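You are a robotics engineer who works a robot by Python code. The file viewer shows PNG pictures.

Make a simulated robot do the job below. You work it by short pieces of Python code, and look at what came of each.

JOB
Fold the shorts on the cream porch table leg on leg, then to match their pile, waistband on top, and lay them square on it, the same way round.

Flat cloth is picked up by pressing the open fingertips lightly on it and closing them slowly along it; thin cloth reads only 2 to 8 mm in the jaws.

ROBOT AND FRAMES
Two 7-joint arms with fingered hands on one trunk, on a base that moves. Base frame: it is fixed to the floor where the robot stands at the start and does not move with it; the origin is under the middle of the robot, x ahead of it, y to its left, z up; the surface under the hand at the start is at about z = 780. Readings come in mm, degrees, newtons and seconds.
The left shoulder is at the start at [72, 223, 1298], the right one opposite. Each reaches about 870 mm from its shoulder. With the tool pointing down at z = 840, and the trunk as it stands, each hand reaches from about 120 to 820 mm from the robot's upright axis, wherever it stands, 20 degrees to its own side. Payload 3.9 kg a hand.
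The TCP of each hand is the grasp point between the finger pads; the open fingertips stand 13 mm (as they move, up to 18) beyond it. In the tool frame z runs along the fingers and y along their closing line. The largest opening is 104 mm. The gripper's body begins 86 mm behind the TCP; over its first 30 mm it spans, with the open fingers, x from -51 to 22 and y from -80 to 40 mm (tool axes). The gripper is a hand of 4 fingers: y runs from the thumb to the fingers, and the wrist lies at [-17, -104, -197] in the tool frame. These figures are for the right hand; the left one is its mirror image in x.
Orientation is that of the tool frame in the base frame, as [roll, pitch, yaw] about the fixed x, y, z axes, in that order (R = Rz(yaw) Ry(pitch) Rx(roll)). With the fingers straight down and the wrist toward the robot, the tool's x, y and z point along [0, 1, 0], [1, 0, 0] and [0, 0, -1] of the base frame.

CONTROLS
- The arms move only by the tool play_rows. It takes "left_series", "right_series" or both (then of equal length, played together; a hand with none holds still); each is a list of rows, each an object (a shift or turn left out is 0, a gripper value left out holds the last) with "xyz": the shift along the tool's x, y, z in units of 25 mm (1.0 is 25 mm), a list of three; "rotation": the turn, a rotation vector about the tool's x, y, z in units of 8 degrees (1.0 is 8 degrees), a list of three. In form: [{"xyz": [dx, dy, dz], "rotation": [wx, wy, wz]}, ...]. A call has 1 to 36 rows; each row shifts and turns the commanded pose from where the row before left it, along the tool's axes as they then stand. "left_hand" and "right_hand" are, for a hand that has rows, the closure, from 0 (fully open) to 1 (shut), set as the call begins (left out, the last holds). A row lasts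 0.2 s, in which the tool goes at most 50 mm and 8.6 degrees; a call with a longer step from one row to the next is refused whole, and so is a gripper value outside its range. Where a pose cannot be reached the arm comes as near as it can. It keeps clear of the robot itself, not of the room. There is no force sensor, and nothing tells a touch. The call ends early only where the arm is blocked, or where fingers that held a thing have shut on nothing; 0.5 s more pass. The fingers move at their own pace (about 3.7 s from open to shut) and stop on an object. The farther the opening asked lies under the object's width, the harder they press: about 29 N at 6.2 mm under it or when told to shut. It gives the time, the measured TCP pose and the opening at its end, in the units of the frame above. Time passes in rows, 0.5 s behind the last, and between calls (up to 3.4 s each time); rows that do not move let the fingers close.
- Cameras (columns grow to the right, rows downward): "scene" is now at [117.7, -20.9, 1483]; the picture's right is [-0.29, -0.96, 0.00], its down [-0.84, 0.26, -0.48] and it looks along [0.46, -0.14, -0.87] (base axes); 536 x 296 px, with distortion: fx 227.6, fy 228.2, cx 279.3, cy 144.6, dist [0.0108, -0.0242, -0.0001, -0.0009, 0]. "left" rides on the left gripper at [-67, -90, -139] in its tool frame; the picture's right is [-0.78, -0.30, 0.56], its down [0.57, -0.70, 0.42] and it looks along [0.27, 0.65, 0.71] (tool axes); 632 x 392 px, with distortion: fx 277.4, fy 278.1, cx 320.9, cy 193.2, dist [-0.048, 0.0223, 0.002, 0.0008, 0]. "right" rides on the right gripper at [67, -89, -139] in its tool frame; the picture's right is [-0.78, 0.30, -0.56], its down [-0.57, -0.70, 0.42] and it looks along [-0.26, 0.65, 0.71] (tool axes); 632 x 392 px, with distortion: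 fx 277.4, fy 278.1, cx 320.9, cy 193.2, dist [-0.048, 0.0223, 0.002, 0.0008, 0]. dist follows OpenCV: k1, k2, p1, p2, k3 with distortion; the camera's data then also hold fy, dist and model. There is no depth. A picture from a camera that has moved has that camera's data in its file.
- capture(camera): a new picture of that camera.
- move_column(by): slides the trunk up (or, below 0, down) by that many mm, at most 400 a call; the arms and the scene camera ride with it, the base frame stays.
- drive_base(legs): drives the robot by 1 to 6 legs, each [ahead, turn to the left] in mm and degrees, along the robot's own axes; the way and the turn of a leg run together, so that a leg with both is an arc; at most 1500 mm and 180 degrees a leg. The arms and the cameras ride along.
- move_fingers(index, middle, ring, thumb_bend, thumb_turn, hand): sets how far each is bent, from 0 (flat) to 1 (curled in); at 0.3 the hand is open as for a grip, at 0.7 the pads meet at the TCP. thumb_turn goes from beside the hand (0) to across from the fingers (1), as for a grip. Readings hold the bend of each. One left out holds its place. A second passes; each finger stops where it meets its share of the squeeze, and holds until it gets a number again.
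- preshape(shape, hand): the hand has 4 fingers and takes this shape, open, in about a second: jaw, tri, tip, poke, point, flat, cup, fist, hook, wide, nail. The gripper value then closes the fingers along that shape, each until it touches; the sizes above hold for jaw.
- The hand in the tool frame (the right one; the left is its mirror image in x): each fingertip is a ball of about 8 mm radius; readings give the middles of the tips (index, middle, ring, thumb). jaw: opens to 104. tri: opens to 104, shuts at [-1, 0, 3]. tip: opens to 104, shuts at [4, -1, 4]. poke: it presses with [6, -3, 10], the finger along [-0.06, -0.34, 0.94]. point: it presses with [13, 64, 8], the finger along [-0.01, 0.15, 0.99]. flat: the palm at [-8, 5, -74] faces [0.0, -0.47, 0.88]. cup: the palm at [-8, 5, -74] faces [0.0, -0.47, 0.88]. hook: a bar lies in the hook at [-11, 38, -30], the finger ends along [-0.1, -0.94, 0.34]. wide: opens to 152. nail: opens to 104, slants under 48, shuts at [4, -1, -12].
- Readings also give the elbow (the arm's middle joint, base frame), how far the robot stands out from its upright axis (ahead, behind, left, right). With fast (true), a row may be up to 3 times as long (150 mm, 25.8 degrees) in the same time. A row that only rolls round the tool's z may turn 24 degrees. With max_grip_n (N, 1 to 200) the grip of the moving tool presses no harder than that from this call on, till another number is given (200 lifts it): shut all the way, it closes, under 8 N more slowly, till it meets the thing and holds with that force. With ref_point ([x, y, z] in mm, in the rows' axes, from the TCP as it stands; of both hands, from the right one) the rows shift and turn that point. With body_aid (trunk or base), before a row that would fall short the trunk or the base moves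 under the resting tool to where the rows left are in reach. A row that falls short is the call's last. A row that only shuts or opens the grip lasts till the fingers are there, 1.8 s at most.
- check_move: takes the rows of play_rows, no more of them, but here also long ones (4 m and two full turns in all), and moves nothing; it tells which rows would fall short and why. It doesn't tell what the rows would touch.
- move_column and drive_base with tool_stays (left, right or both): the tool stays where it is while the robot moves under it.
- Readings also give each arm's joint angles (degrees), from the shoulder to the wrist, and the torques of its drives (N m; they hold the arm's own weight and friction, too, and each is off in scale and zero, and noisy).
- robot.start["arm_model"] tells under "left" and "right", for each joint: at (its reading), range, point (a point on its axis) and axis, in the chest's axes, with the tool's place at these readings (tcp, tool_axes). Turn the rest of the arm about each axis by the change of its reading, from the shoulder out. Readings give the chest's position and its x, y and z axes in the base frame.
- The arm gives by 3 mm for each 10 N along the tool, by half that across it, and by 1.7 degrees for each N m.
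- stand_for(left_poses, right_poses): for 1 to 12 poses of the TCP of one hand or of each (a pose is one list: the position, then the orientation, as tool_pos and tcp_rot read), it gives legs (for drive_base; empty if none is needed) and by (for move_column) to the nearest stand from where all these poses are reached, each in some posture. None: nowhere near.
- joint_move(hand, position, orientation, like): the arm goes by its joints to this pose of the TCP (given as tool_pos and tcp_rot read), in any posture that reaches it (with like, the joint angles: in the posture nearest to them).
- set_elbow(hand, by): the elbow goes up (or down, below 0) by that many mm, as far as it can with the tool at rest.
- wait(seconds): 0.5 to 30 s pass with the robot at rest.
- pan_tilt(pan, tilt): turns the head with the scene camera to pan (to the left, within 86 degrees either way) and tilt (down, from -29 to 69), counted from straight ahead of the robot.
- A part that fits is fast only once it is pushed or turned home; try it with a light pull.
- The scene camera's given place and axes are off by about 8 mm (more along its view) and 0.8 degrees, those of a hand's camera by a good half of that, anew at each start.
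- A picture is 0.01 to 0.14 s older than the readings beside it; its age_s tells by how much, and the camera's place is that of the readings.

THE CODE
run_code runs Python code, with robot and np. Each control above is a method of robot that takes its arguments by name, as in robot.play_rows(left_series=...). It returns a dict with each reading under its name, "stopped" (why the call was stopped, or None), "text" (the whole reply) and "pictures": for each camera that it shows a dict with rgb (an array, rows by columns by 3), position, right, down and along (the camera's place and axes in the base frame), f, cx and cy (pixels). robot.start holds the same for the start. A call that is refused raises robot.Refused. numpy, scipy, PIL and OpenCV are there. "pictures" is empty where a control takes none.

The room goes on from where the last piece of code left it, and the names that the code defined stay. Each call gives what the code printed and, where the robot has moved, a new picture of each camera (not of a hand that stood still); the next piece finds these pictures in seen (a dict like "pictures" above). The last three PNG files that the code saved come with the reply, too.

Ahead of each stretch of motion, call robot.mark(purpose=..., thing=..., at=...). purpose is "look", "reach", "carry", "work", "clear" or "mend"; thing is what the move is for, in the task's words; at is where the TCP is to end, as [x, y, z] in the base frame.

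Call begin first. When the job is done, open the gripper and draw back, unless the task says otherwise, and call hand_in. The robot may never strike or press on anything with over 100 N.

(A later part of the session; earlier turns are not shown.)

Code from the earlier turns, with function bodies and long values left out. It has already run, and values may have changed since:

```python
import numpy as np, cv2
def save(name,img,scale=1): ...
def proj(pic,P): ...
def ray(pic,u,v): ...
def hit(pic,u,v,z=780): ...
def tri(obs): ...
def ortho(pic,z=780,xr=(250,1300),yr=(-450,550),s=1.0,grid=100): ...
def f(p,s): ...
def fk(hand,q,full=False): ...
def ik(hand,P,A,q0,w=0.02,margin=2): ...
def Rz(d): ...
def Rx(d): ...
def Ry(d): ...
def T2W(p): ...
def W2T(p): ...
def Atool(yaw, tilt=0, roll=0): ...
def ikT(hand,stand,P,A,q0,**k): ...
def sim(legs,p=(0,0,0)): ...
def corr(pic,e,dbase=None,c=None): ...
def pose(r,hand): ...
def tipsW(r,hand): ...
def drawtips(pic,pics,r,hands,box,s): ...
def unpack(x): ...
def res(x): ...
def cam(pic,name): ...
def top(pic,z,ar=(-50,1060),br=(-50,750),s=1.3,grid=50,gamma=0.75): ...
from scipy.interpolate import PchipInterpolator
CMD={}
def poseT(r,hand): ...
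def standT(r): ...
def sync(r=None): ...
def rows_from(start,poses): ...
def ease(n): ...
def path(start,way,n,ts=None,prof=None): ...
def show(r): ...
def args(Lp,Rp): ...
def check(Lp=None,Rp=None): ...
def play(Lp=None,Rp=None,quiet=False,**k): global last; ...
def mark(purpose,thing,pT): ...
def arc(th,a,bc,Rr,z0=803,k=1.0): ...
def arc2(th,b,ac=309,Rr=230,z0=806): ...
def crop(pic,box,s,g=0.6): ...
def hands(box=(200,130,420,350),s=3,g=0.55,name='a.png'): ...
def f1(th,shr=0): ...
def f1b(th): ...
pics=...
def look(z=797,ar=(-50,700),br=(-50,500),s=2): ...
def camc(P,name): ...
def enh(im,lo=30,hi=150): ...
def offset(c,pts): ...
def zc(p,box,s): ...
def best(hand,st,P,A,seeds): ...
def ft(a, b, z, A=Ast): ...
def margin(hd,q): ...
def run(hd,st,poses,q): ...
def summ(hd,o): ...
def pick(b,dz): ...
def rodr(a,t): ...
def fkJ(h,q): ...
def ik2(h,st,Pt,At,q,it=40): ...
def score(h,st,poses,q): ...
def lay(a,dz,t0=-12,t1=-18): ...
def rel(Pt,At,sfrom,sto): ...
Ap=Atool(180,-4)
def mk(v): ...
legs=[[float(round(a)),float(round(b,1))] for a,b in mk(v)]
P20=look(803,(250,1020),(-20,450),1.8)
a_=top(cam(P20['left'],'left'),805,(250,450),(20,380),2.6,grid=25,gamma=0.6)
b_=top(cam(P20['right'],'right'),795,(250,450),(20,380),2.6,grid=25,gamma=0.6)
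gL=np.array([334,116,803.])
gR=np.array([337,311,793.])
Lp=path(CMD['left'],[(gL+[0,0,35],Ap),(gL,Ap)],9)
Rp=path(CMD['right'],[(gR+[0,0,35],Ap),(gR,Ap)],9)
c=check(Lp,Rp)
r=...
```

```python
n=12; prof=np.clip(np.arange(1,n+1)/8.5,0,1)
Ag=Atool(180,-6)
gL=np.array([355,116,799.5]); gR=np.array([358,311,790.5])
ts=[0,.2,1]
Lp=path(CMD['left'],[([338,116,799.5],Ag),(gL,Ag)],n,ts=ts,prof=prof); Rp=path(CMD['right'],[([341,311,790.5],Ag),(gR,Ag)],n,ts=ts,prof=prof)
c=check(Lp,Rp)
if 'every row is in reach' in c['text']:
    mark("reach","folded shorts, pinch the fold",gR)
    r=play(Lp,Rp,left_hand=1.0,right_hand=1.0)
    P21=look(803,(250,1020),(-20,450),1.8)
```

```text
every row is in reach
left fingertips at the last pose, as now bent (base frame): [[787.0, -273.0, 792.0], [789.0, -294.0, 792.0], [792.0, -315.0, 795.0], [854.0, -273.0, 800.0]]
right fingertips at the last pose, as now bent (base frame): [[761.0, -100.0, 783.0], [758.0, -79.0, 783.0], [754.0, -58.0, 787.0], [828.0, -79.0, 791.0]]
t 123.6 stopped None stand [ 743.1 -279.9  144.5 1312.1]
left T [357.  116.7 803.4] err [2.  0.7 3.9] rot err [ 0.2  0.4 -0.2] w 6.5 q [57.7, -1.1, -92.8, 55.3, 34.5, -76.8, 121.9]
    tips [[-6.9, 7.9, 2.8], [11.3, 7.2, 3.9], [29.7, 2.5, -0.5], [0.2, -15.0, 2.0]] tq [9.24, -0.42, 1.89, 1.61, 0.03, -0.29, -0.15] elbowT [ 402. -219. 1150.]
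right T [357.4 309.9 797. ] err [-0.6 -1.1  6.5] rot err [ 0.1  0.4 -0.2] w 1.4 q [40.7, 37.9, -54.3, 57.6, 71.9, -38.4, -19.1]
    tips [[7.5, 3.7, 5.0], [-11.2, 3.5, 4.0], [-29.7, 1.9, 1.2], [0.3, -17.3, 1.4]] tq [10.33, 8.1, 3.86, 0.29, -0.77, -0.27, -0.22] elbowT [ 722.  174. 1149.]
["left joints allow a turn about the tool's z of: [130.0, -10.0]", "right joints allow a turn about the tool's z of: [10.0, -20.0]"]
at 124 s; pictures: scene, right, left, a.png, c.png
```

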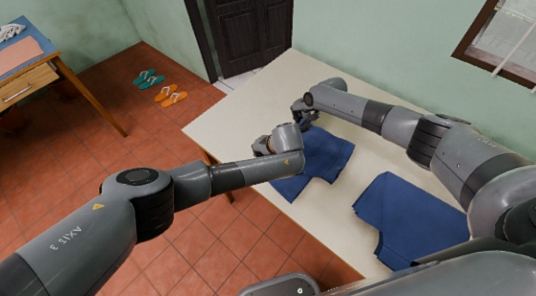

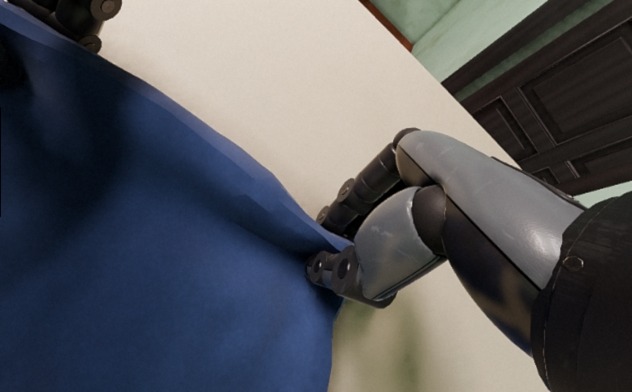

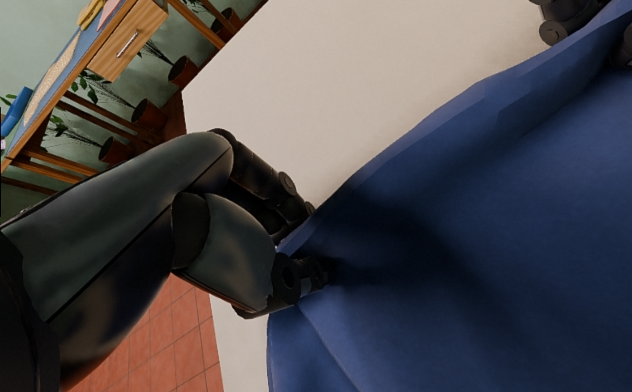

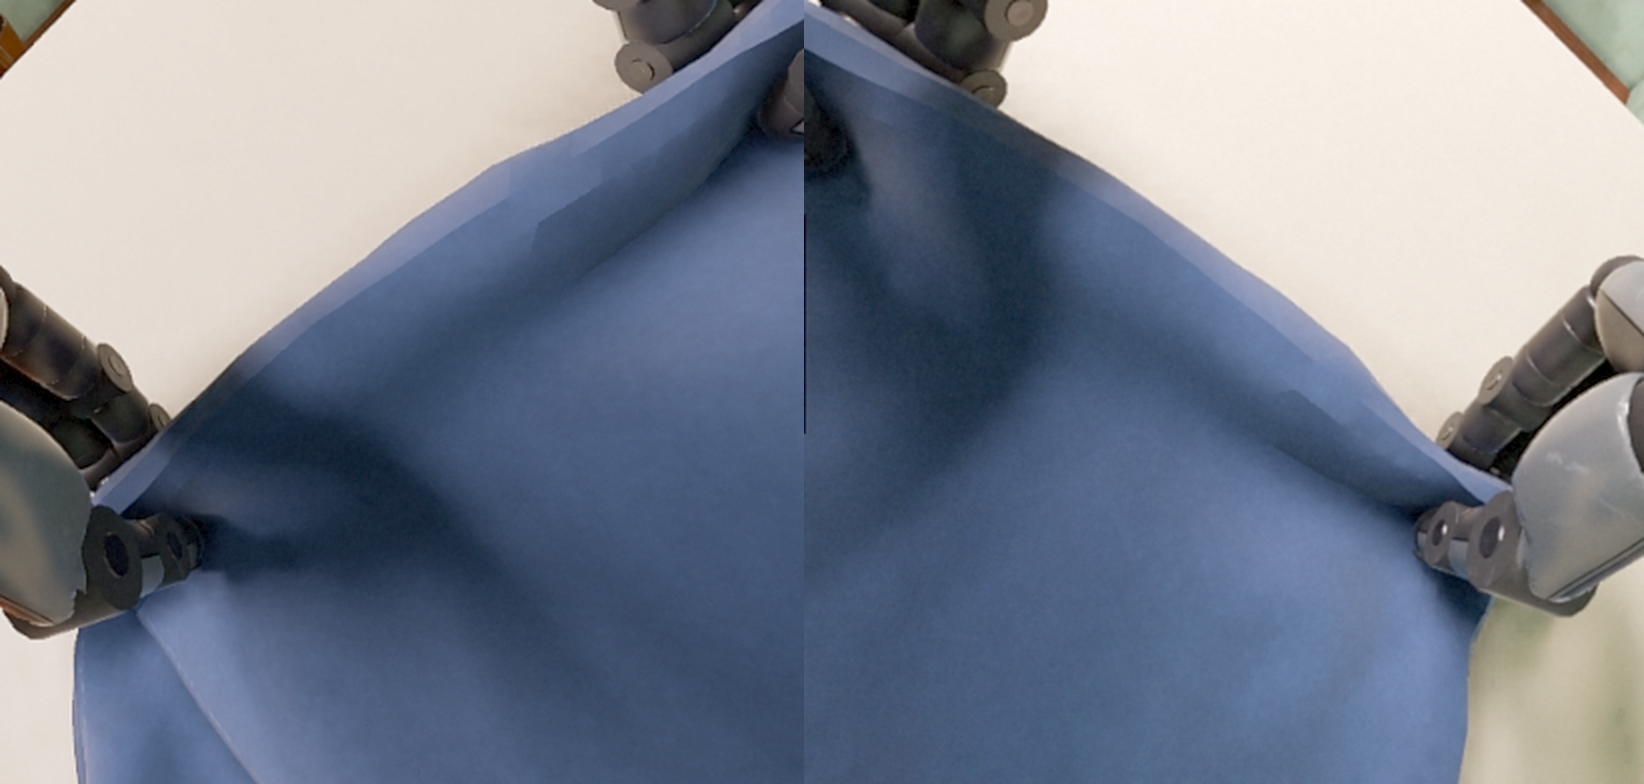

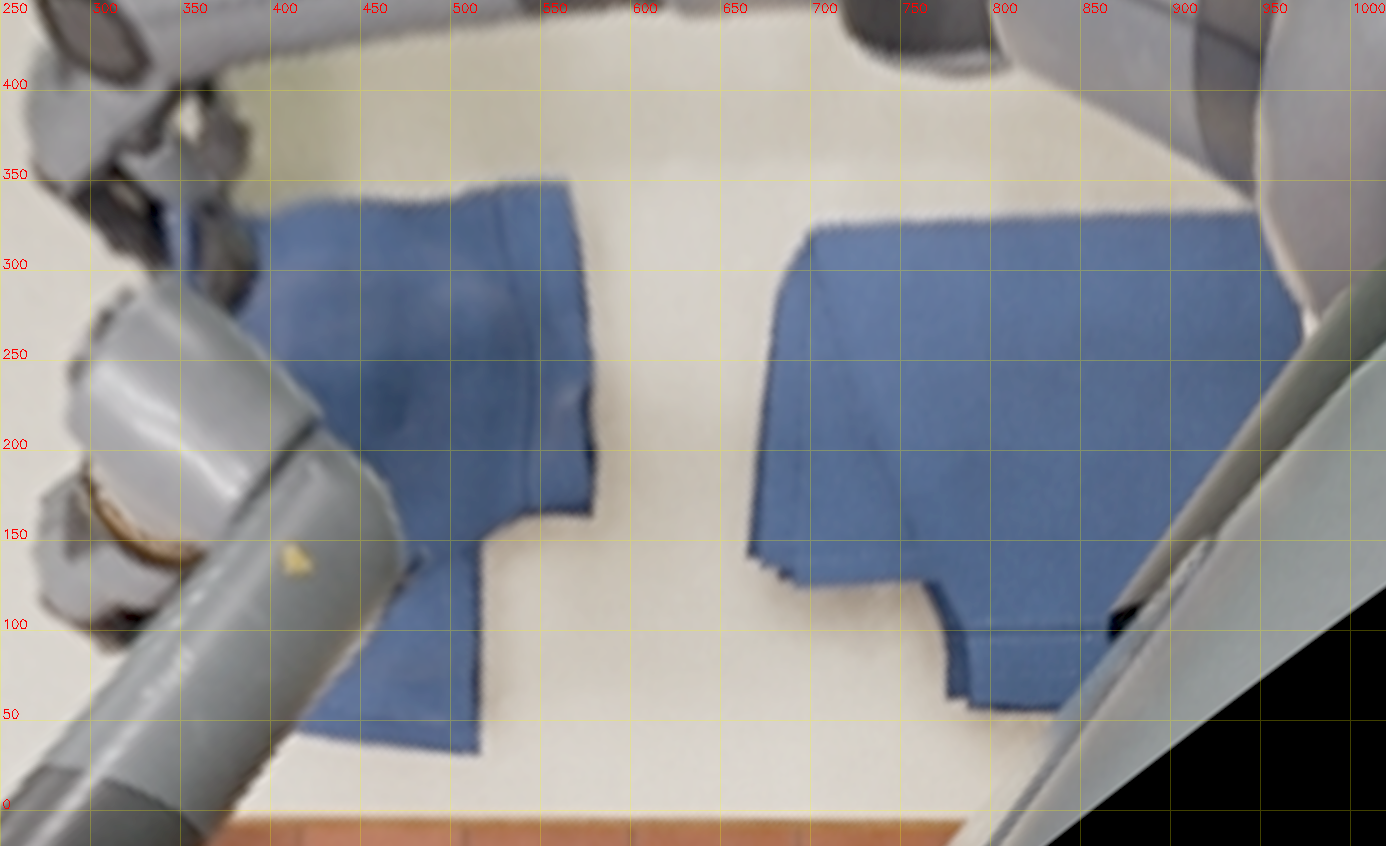

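```python
def pair(mid,yaw,tilt,half=97.0):
    v=np.array([np.cos(np.radians(yaw+90)),np.sin(np.radians(yaw+90)),0]); m=np.array(mid,float)
    return (m+half*v,Atool(yaw,tilt)),(m-half*v-[0,0,9],Atool(yaw,tilt))
cur=(np.array([356.5,213.5,799.5]),180,-6)
def pairpath(keys,n,ts=None,prof=None):
    K=np.array([[*k[0],k[1],k[2]] for k in keys],float)
    if ts is None:
        d=np.r_[0,np.cumsum(np.linalg.norm(np.diff(K[:,:3],axis=0),axis=1)+1e-3)]; ts=d/d[-1]
    fp=PchipInterpolator(ts,K); out=[pair(fp(t)[:3],fp(t)[3],fp(t)[4]) for t in np.clip(ease(n) if prof is None else prof,0,1)]
    return [o[0] for o in out],[o[1] for o in out]
nxt=(np.array([385,210,878.]),177,-4)
Lp,Rp=pairpath([cur,(np.array([362,213,828.]),179.5,-5.5),nxt],9)
c=check(Lp,Rp)
if 'every row is in reach' in c['text']:
    mark("carry","folded shorts",Rp[-1][0])
    r=play(Lp,Rp); cur=nxt
    P22=look(803,(250,1020),(-20,450),1.8)
```

```text
every row is in reach
left fingertips at the last pose, as now bent (base frame): [[839.0, -270.0, 873.0], [842.0, -288.0, 872.0], [847.0, -307.0, 877.0], [862.0, -275.0, 876.0]]
right fingertips at the last pose, as now bent (base frame): [[823.0, -91.0, 865.0], [822.0, -73.0, 864.0], [821.0, -55.0, 869.0], [843.0, -82.0, 867.0]]
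t 127.5 stopped None stand [ 741.4 -277.7  144.5 1312. ]
left T [380.6 113.8 878.1] err [0.7 0.6 0.1] rot err [ 0.   0.1 -0.1] w 0.0 q [61.2, 6.4, -88.6, 75.7, 33.4, -89.7, 123.1]
    tips [[-7.4, 4.8, 5.8], [11.1, 4.5, 6.1], [29.8, 2.2, 0.5], [0.1, -16.0, 2.5]] tq [12.15, -1.52, 4.29, 3.15, -1.37, -0.42, -0.03] elbowT [ 367. -231. 1170.]
right T [391.5 307.  868.9] err [ 1.4  0.2 -0.1] rot err [-0.1  0.1  0.2] w 0.0 q [33.0, 53.6, -49.5, 83.9, 64.4, -42.3, -3.0]
    tips [[7.0, 3.2, 3.8], [-11.1, 2.4, 5.5], [-29.1, -0.7, 0.4], [-0.4, -18.1, 3.1]] tq [15.04, 8.24, 8.48, 2.66, -0.74, 0.6, -0.03] elbowT [ 801.  203. 1173.]
["left joints allow a turn about the tool's z of: [160.0, -40.0]", "right joints allow a turn about the tool's z of: [10.0, -60.0]"]
at 128 s; pictures: scene, right, left, a.png, c.png
```

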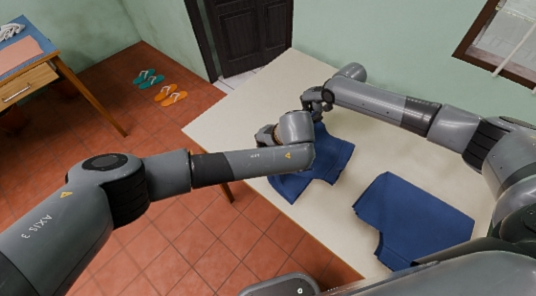

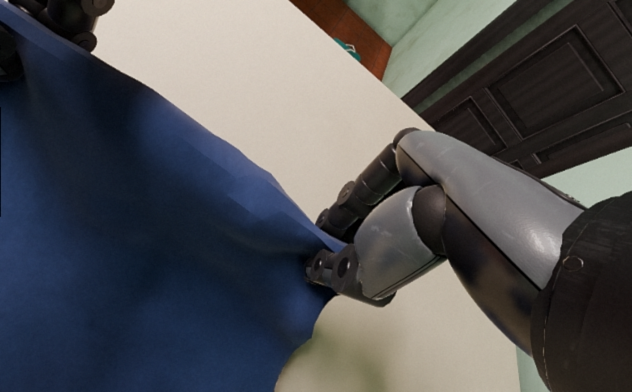

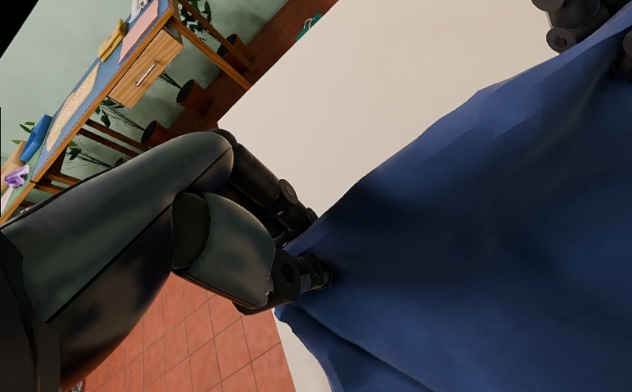

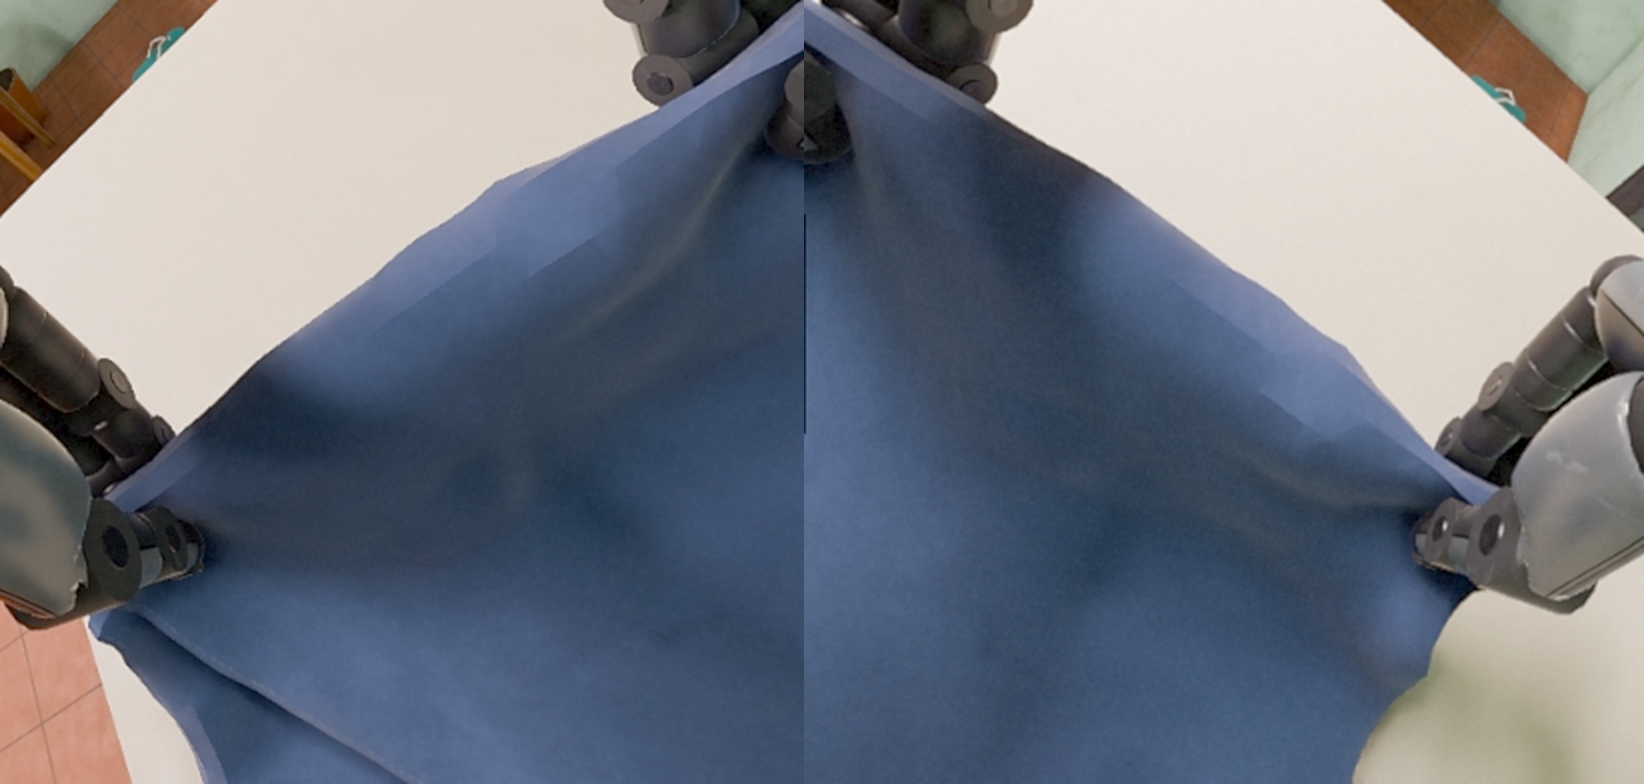

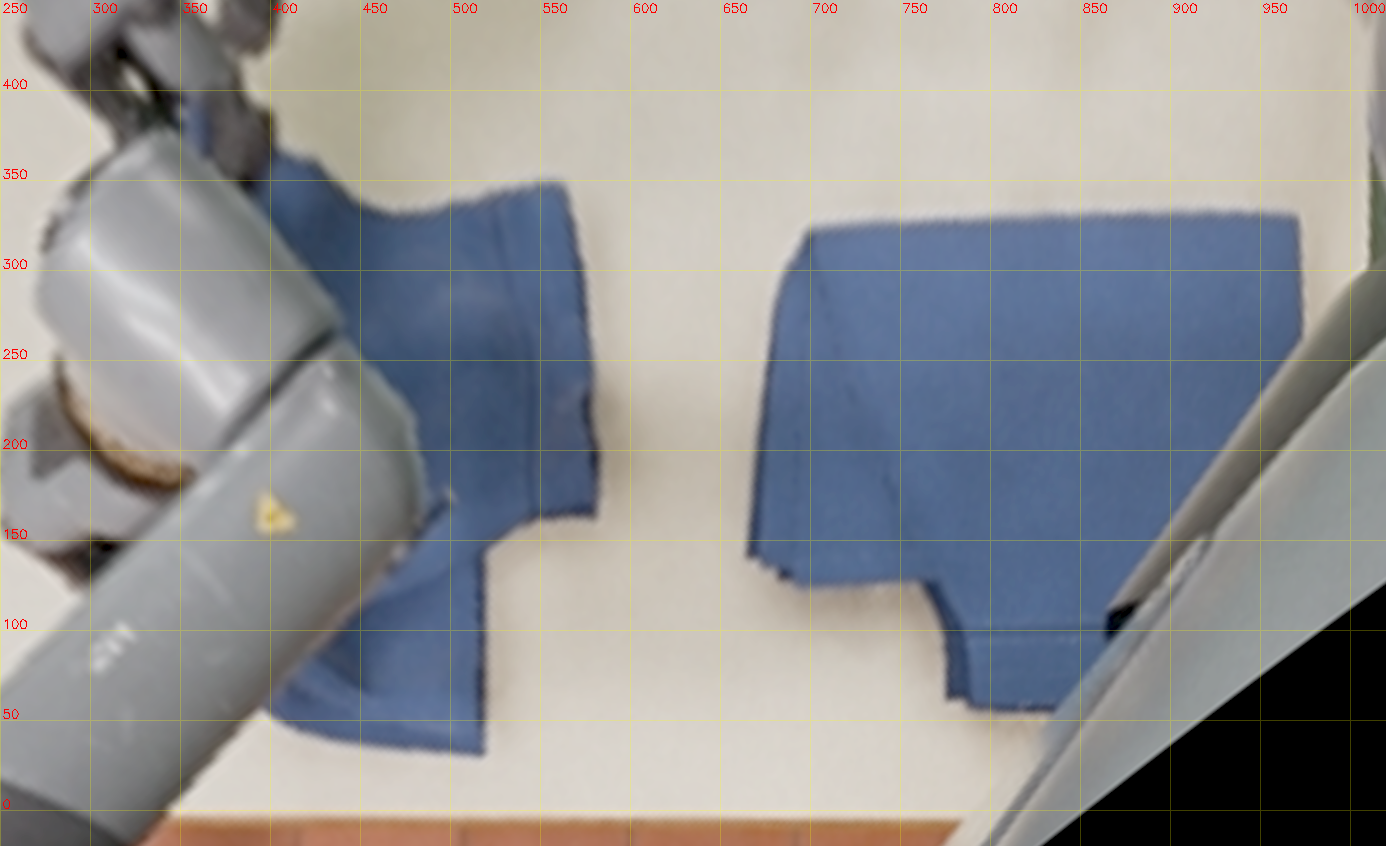

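```python
mark("carry","folded shorts",[930,140,1070])
r=robot.move_column(by=105); last=r
for hd in CMD: CMD[hd]=(CMD[hd][0]+[0,0,105],CMD[hd][1])
cur=(cur[0]+[0,0,105],cur[1],cur[2]); show(r)
nxt=(np.array([436,75,1078.]),155,-4)
Lp,Rp=pairpath([cur,(np.array([405,175,1045.]),170,-4),nxt],14)
c=check(Lp,Rp)
if 'every row is in reach' in c['text']:
    r=play(Lp,Rp); cur=nxt
    P23=pics(); save('a.png',np.hstack([crop(P23['left'],(230,0,632,392),2,0.6),crop(P23['right'],(0,0,420,392),2,0.6)])); save('b.png',crop(P23['scene'],(140,60,440,296),4,0.6))
```

```text
t 129.4 stopped None stand [ 741.1 -277.1  144.5 1416.9]
left T [380.5 114.  981.5] err [ 0.6  0.8 -1.5] rot err [-0.1  0.1 -0.1] w 0.0 q [61.3, 6.3, -88.9, 75.4, 33.6, -89.4, 123.3]
    tips [[-7.4, 4.8, 5.8], [11.1, 4.5, 6.1], [29.8, 2.2, 0.5], [0.1, -16.0, 2.5]] tq [12.88, -0.37, 4.62, 3.9, -1.35, -0.52, -0.02] elbowT [ 367. -230. 1275.]
right T [390.7 307.6 972.9] err [ 0.6  0.7 -1.1] rot err [-0.1  0.1  0.2] w 0.0 q [33.8, 53.9, -50.6, 83.6, 64.9, -41.6, -2.8]
    tips [[7.0, 3.2, 3.8], [-11.1, 2.4, 5.5], [-29.1, -0.7, 0.4], [-0.4, -18.1, 3.1]] tq [15.4, 9.32, 9.25, 3.19, -0.87, 0.67, 0.06] elbowT [ 799.  206. 1281.]
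every row is in reach
left fingertips at the last pose, as now bent (base frame): [[878.0, -391.0, 1073.0], [873.0, -408.0, 1072.0], [870.0, -427.0, 1077.0], [896.0, -404.0, 1076.0]]
right fingertips at the last pose, as now bent (base frame): [[929.0, -218.0, 1065.0], [935.0, -201.0, 1064.0], [942.0, -184.0, 1069.0], [951.0, -217.0, 1067.0]]
t 132.7 stopped None stand [ 741.4 -277.7  144.5 1417.4]
left T [ 396.2  -12.6 1078.3] err [1.2 0.3 0.3] rot err [-0.1  0.3 -0. ] w 0.0 q [60.6, 38.0, -88.3, 124.6, 28.2, -94.4, 113.2]
    tips [[-6.7, 6.5, 4.6], [11.1, 4.5, 6.1], [29.5, 2.1, 1.1], [-1.0, -15.1, 2.9]] tq [10.81, 3.19, 5.36, 4.94, -1.66, -0.26, 0.04] elbowT [ 278. -355. 1319.]
right T [ 477.8  163.4 1068.8] err [ 0.8  0.4 -0.2] rot err [-0.1  0.   0. ] w 0.0 q [10.5, 67.5, -41.0, 131.8, 27.5, -62.7, 54.1]
    tips [[7.0, 3.2, 3.8], [-11.1, 2.4, 5.5], [-29.1, -0.7, 0.4], [-1.3, -16.8, 3.7]] tq [9.03, 6.82, 7.79, 4.42, -1.12, 0.4, 0.01] elbowT [ 913.  189. 1296.]
["left joints allow a turn about the tool's z of: [90.0, -60.0]", "right joints allow a turn about the tool's z of: [30.0, -230.0]"]
at 133 s; pictures: scene, right, left, a.png, b.png
```

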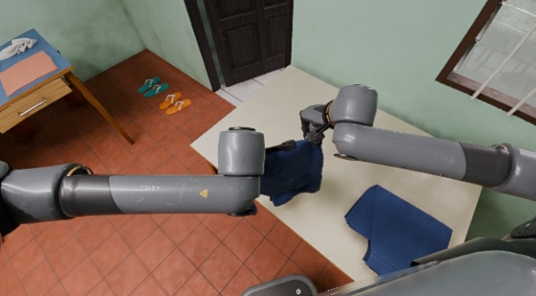

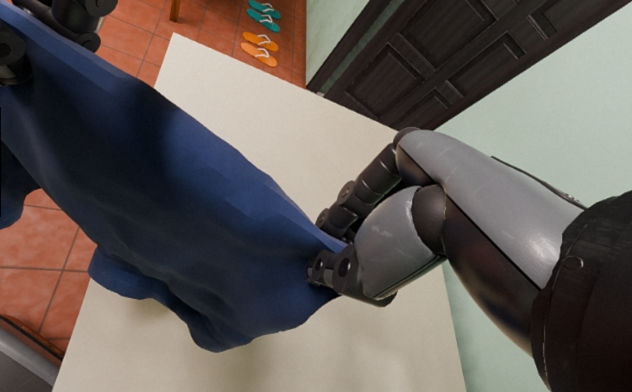

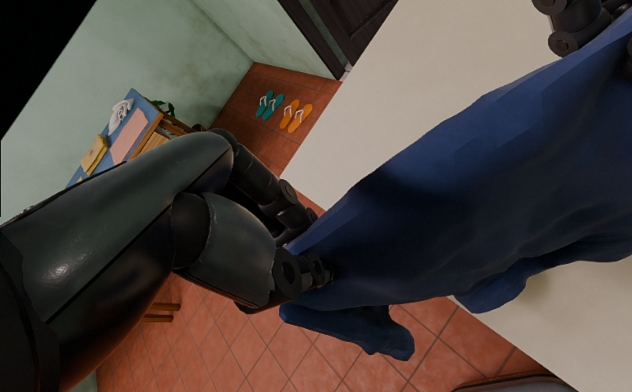

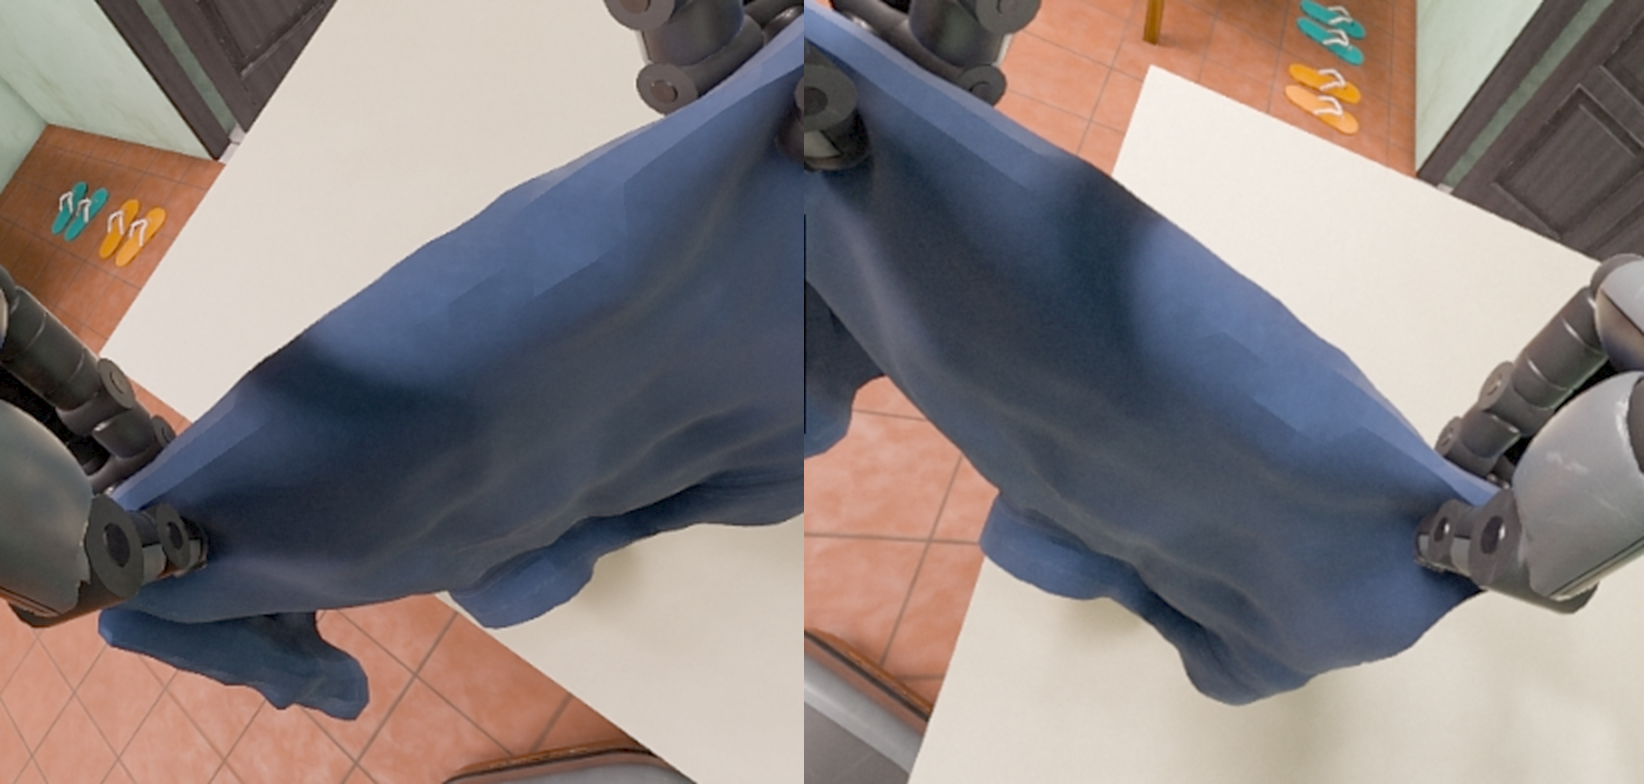

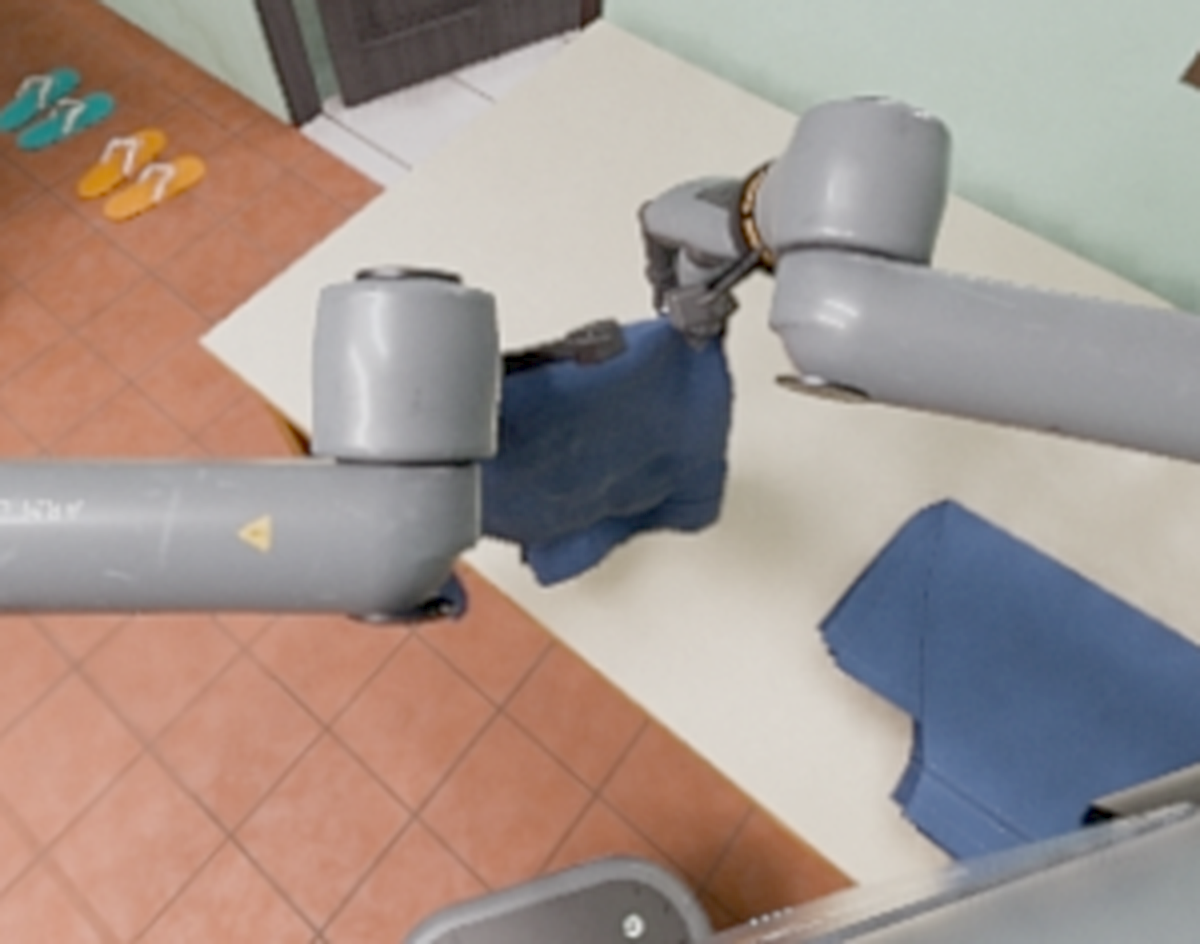

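```python
P=pics()
print('waist corner',tri([(cam(P['scene'],'scene'),276,205.5),(camc(P,'right'),91,277),(camc(P,'left'),478,313.5)]))
print('spine corner',tri([(cam(P['scene'],'scene'),318,191.5),(camc(P,'right'),216,352)]))
print('hem corner',tri([(cam(P['scene'],'scene'),255,213),(camc(P,'left'),408,359)]))
save('b.png',crop(P['scene'],(140,60,440,296),4,0.6))
for hd in [80,84]:
    st=(741,-278,hd,1417)
    K=[((840,30,1030),91.4,-8),((840,110,975),91.4,-10),((840,200,895),91.4,-16),((840,268,850),91.4,-20)]
    pl=[pair(*k)[0] for k in K]; pr=[pair(*k)[1] for k in K]
    a=score('left',st,pl,last['left_joint angles']); b=score('right',st,pr,last['right_joint angles'])
    print(hd,round(a[0],1),round(b[0],1),a[1][-1].round(),b[1][0].round(),b[1][-1].round())
```

```text
waist corner (array([472.93,  12.43, 852.57]), [2.1, 5.8, 4.7])
spine corner (array([552.19, 155.11, 829.44]), [4.9, 4.9])
hem corner (array([451.81, -61.27, 922.77]), [1.8, 1.8])
80 3.1 2.8 [ 47.  32. -88.  76.  39. -54.  86.] [ -4.  58. -53. 141.   3. -72.  60.] [ 39.  22. -65.  60.  37. -51.  41.]
84 5.1 0.9 [ 50.  26. -89.  71.  41. -53.  83.] [ -9.  62. -50. 143.   1. -70.  64.] [ 35.  27. -62.  65.  36. -53.  43.]
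at 134 s; pictures: b.png
```

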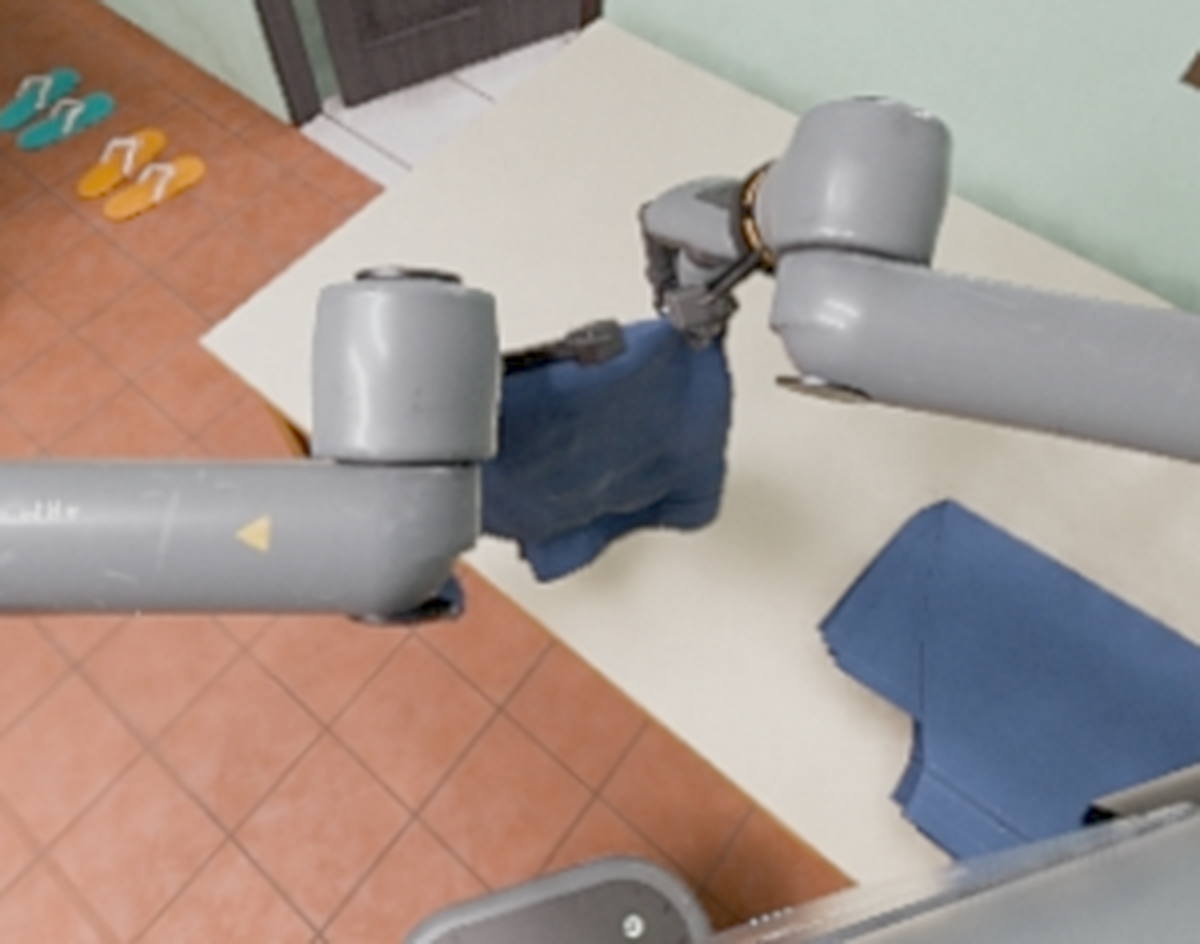

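```python
stP=standT(last)
mark("carry","folded shorts to their pile",[1010,140,1069])
r=robot.drive_base(legs=[[0,-63]]); last=r; stQ=standT(r)
for hd in CMD: CMD[hd]=rel(*CMD[hd],stP,stQ)
m,_=rel(cur[0],np.eye(3),stP,stQ); cur=(m,cur[1]+stQ[2]-stP[2],cur[2]); print(cur)
show(r)
P24=look(812,(600,1050),(-50,400),2.4)
```

```text
(array([ 922.08,  153.27, 1078.  ]), np.float64(91.34131328720088), -4)
t 137.2 stopped None stand [ 741.5 -276.9   80.8 1417.4]
left T [ 825.7  150.  1077.6] err [ 0.6 -1.  -0.4] rot err [0.2 0.2 0.1] w 0.0 q [60.5, 38.0, -88.3, 124.6, 28.1, -94.4, 113.2]
    tips [[-6.5, 6.8, 4.8], [11.2, 3.9, 5.3], [29.5, 2.1, 1.1], [-4.0, -15.7, 4.3]] tq [10.92, 2.95, 5.12, 4.91, -1.59, -0.2, -0.03] elbowT [ 466.  104. 1318.]
right T [1019.6  154.3 1069.1] err [ 0.5 -1.2  0.1] rot err [-0.   0.1  0.1] w 0.0 q [10.4, 67.6, -40.9, 131.9, 27.5, -62.7, 54.1]
    tips [[6.5, 2.0, 3.7], [-11.1, 2.4, 5.5], [-29.1, -0.7, 0.4], [-3.8, -18.1, 3.6]] tq [8.08, 7.52, 7.92, 4.5, -1.27, 0.37, 0.05] elbowT [1237. -224. 1297.]
at 137 s; pictures: scene, right, left, a.png, c.png
```

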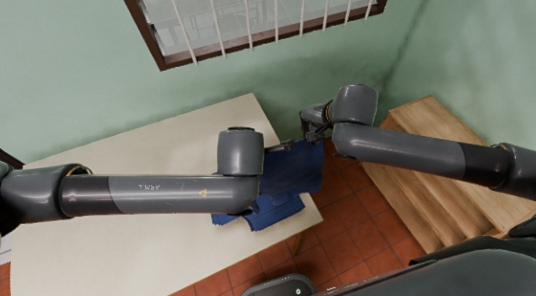

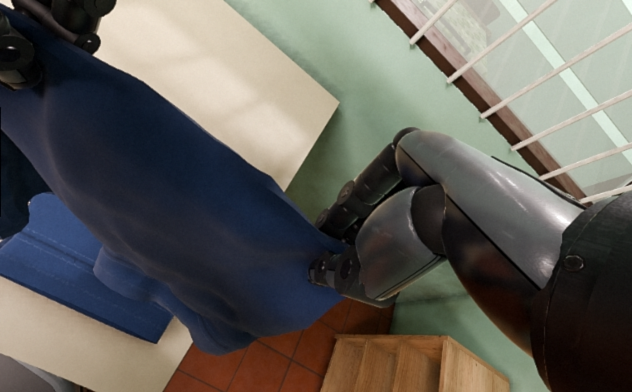

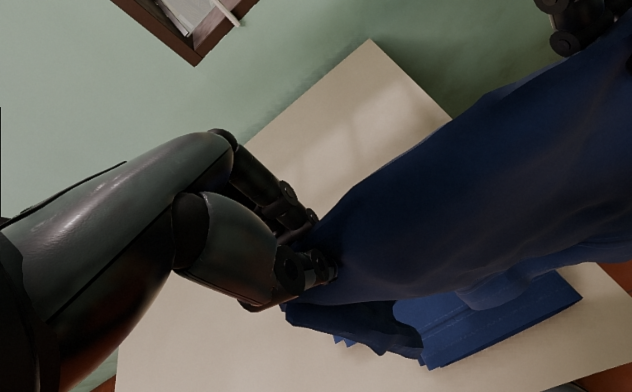

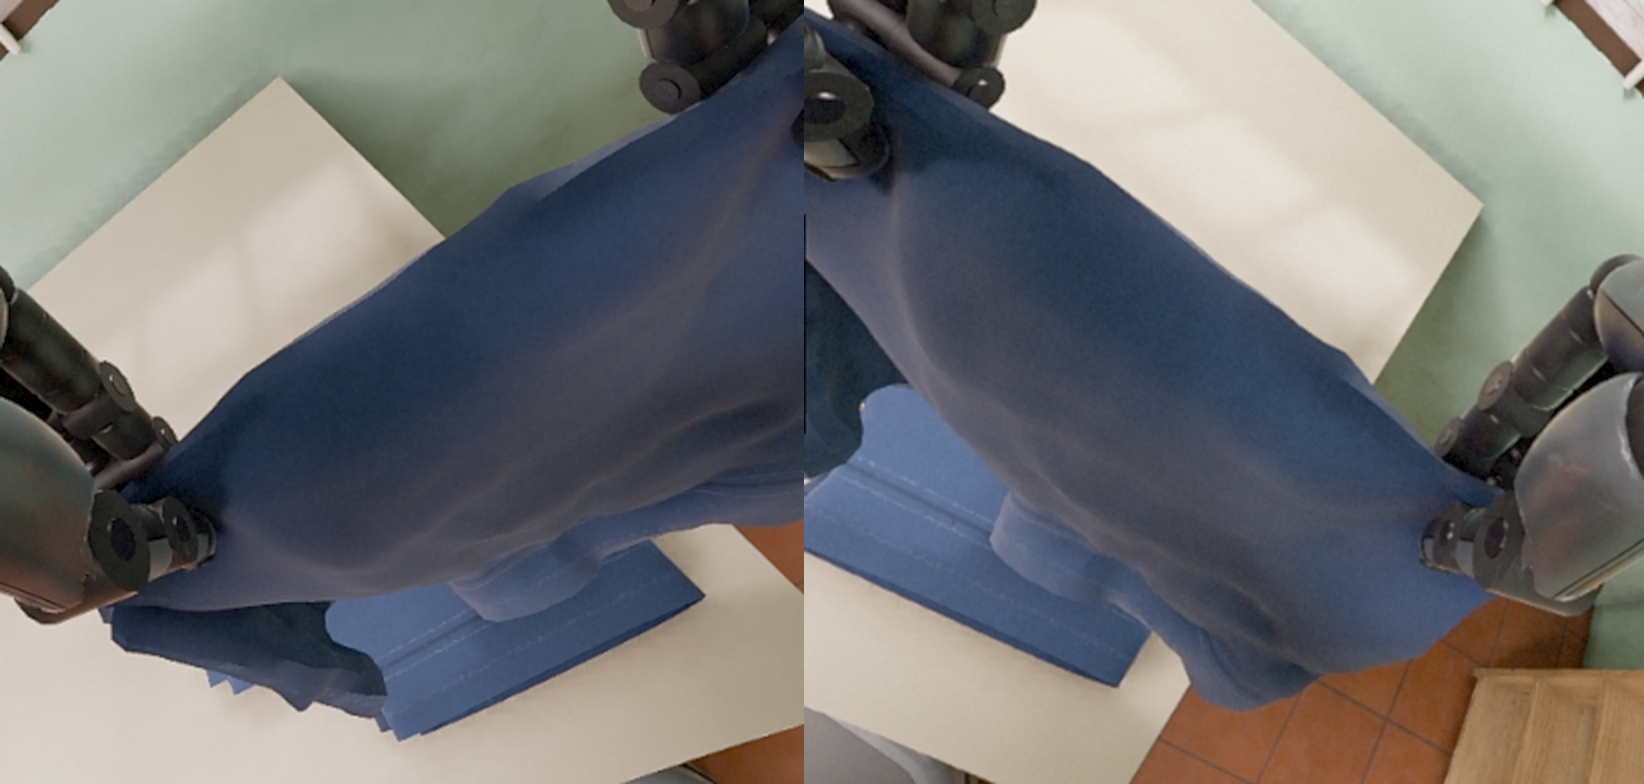

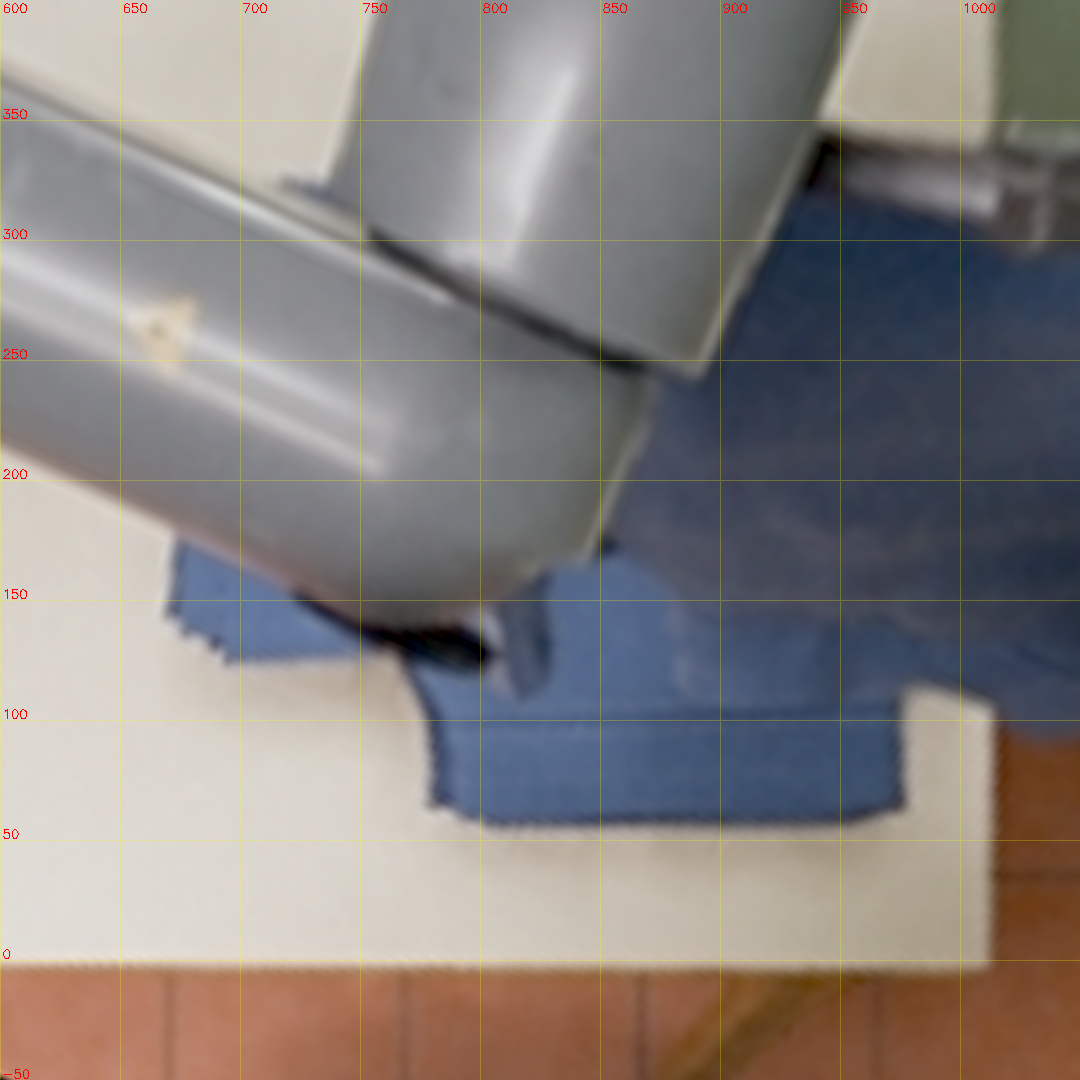

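```python
oL=offset(cam(P24['left'],'left'),[((970.4,59.6,811.5),zc((703,596),(230,0),2)),((1016.8,692.4,788.7),zc((280,78),(230,0),2))])
oR=offset(cam(P24['right'],'right'),[((970.4,59.6,811.5),zc((314,686),(0,0),2)),((1016.8,692.4,788.7),zc((679,205),(0,0),2))])
print(oL,oR)
cl=cam(P24['left'],'left'); cl['position']=cl['position']+oL[0]; cr=cam(P24['right'],'right'); cr['position']=cr['position']+oR[0]
print('waist corner',tri([(cl,*zc((497,621),(230,0),2)),(cr,*zc((194,554),(0,0),2))]))
print('spine corner',tri([(cam(P24['scene'],'scene'),318,191.5),(cr,*zc((436,710),(0,0),2))]))
k1=(np.array([841,106,1052.]),91.4,-5)
La,Ra=pairpath([cur,(np.array([868,118,1072.]),91.4,-4),k1],8)
k2=(np.array([840,250,868.]),91.4,-18)
Lb,Rb=pairpath([k1,(np.array([841,116,1025.]),91.4,-6),(np.array([840,150,977.]),91.4,-9),(np.array([840,205,913.]),91.4,-14),k2],18)
c=check(La+Lb,Ra+Rb)
```

```text
(array([-3.1, -9.3, -3. ]), array([-0.5,  1.5,  1.3, -1.2, -1. , -3.1, -0.3])) (array([-13. ,  -4.2,   5.6]), array([-1.8, -0.6,  0.7, -0.1, -4.3, -1.4,  0.6]))
waist corner (array([877.43,  87.65, 841.78]), [0.3, 0.3])
spine corner (array([1031.11,   75.71,  861.44]), [1.2, 1.2])
every row is in reach
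left fingertips at the last pose, as now bent (base frame): [[1188.0, -82.0, 862.0], [1171.0, -88.0, 862.0], [1153.0, -93.0, 867.0], [1189.0, -103.0, 869.0]]
right fingertips at the last pose, as now bent (base frame): [[1366.0, -54.0, 855.0], [1384.0, -51.0, 854.0], [1402.0, -48.0, 859.0], [1379.0, -71.0, 862.0]]
at 138 s; pictures: scene
```

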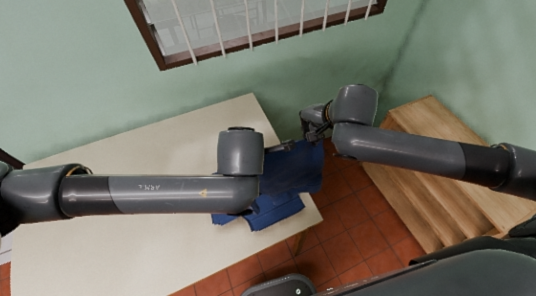

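```python
k1=(np.array([847,117,1058.]),91.4,-5)
La,Ra=pairpath([cur,(np.array([872,124,1076.]),91.4,-4),k1],8)
k2=(np.array([847,252,872.]),91.4,-18)
Lb,Rb=pairpath([k1,(np.array([847,124,1030.]),91.4,-6),(np.array([847,156,981.]),91.4,-9),(np.array([847,209,917.]),91.4,-14),k2],18)
c=check(La+Lb,Ra+Rb)
if 'every row is in reach' in c['text']:
    mark("carry","folded shorts onto their pile",Rb[-1][0])
    r=play(La+Lb,Ra+Rb); cur=k2
    P25=look(825,(600,1050),(-50,400),2.4)
```

```text
every row is in reach
left fingertips at the last pose, as now bent (base frame): [[1194.0, -79.0, 866.0], [1177.0, -85.0, 866.0], [1160.0, -90.0, 871.0], [1195.0, -100.0, 873.0]]
right fingertips at the last pose, as now bent (base frame): [[1373.0, -51.0, 859.0], [1390.0, -48.0, 858.0], [1408.0, -45.0, 863.0], [1386.0, -67.0, 866.0]]
t 143.7 stopped None stand [ 741.2 -277.4   80.9 1417.1]
left T [749.6 248.8 872.6] err [-0.5 -0.8  0.6] rot err [0.4 0.4 0.2] w 0.0 q [52.0, 35.0, -94.2, 84.7, 36.3, -56.1, 95.3]
    tips [[-6.4, 5.4, 4.7], [11.2, 3.9, 5.3], [28.9, 0.1, 0.9], [-4.0, -15.7, 4.3]] tq [12.52, 4.45, 4.31, 2.94, -1.02, 0.1, -0.01] elbowT [ 464.   80. 1274.]
right T [943.6 253.  863.2] err [-0.4 -1.4  0.2] rot err [0.1 0.4 0.1] w 0.0 q [32.4, 28.8, -61.0, 74.1, 31.6, -55.2, 43.9]
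    tips [[6.5, 2.0, 3.7], [-11.1, 2.4, 5.5], [-29.1, -0.7, 0.4], [-3.8, -18.1, 3.6]] tq [13.29, 3.64, 6.26, 4.75, -0.9, 0.21, 0.0] elbowT [1100.  -84. 1205.]
["left joints allow a turn about the tool's z of: [50.0, -50.0]", "right joints allow a turn about the tool's z of: [30.0, -60.0]"]
at 144 s; pictures: scene, right, left, a.png, c.png
```

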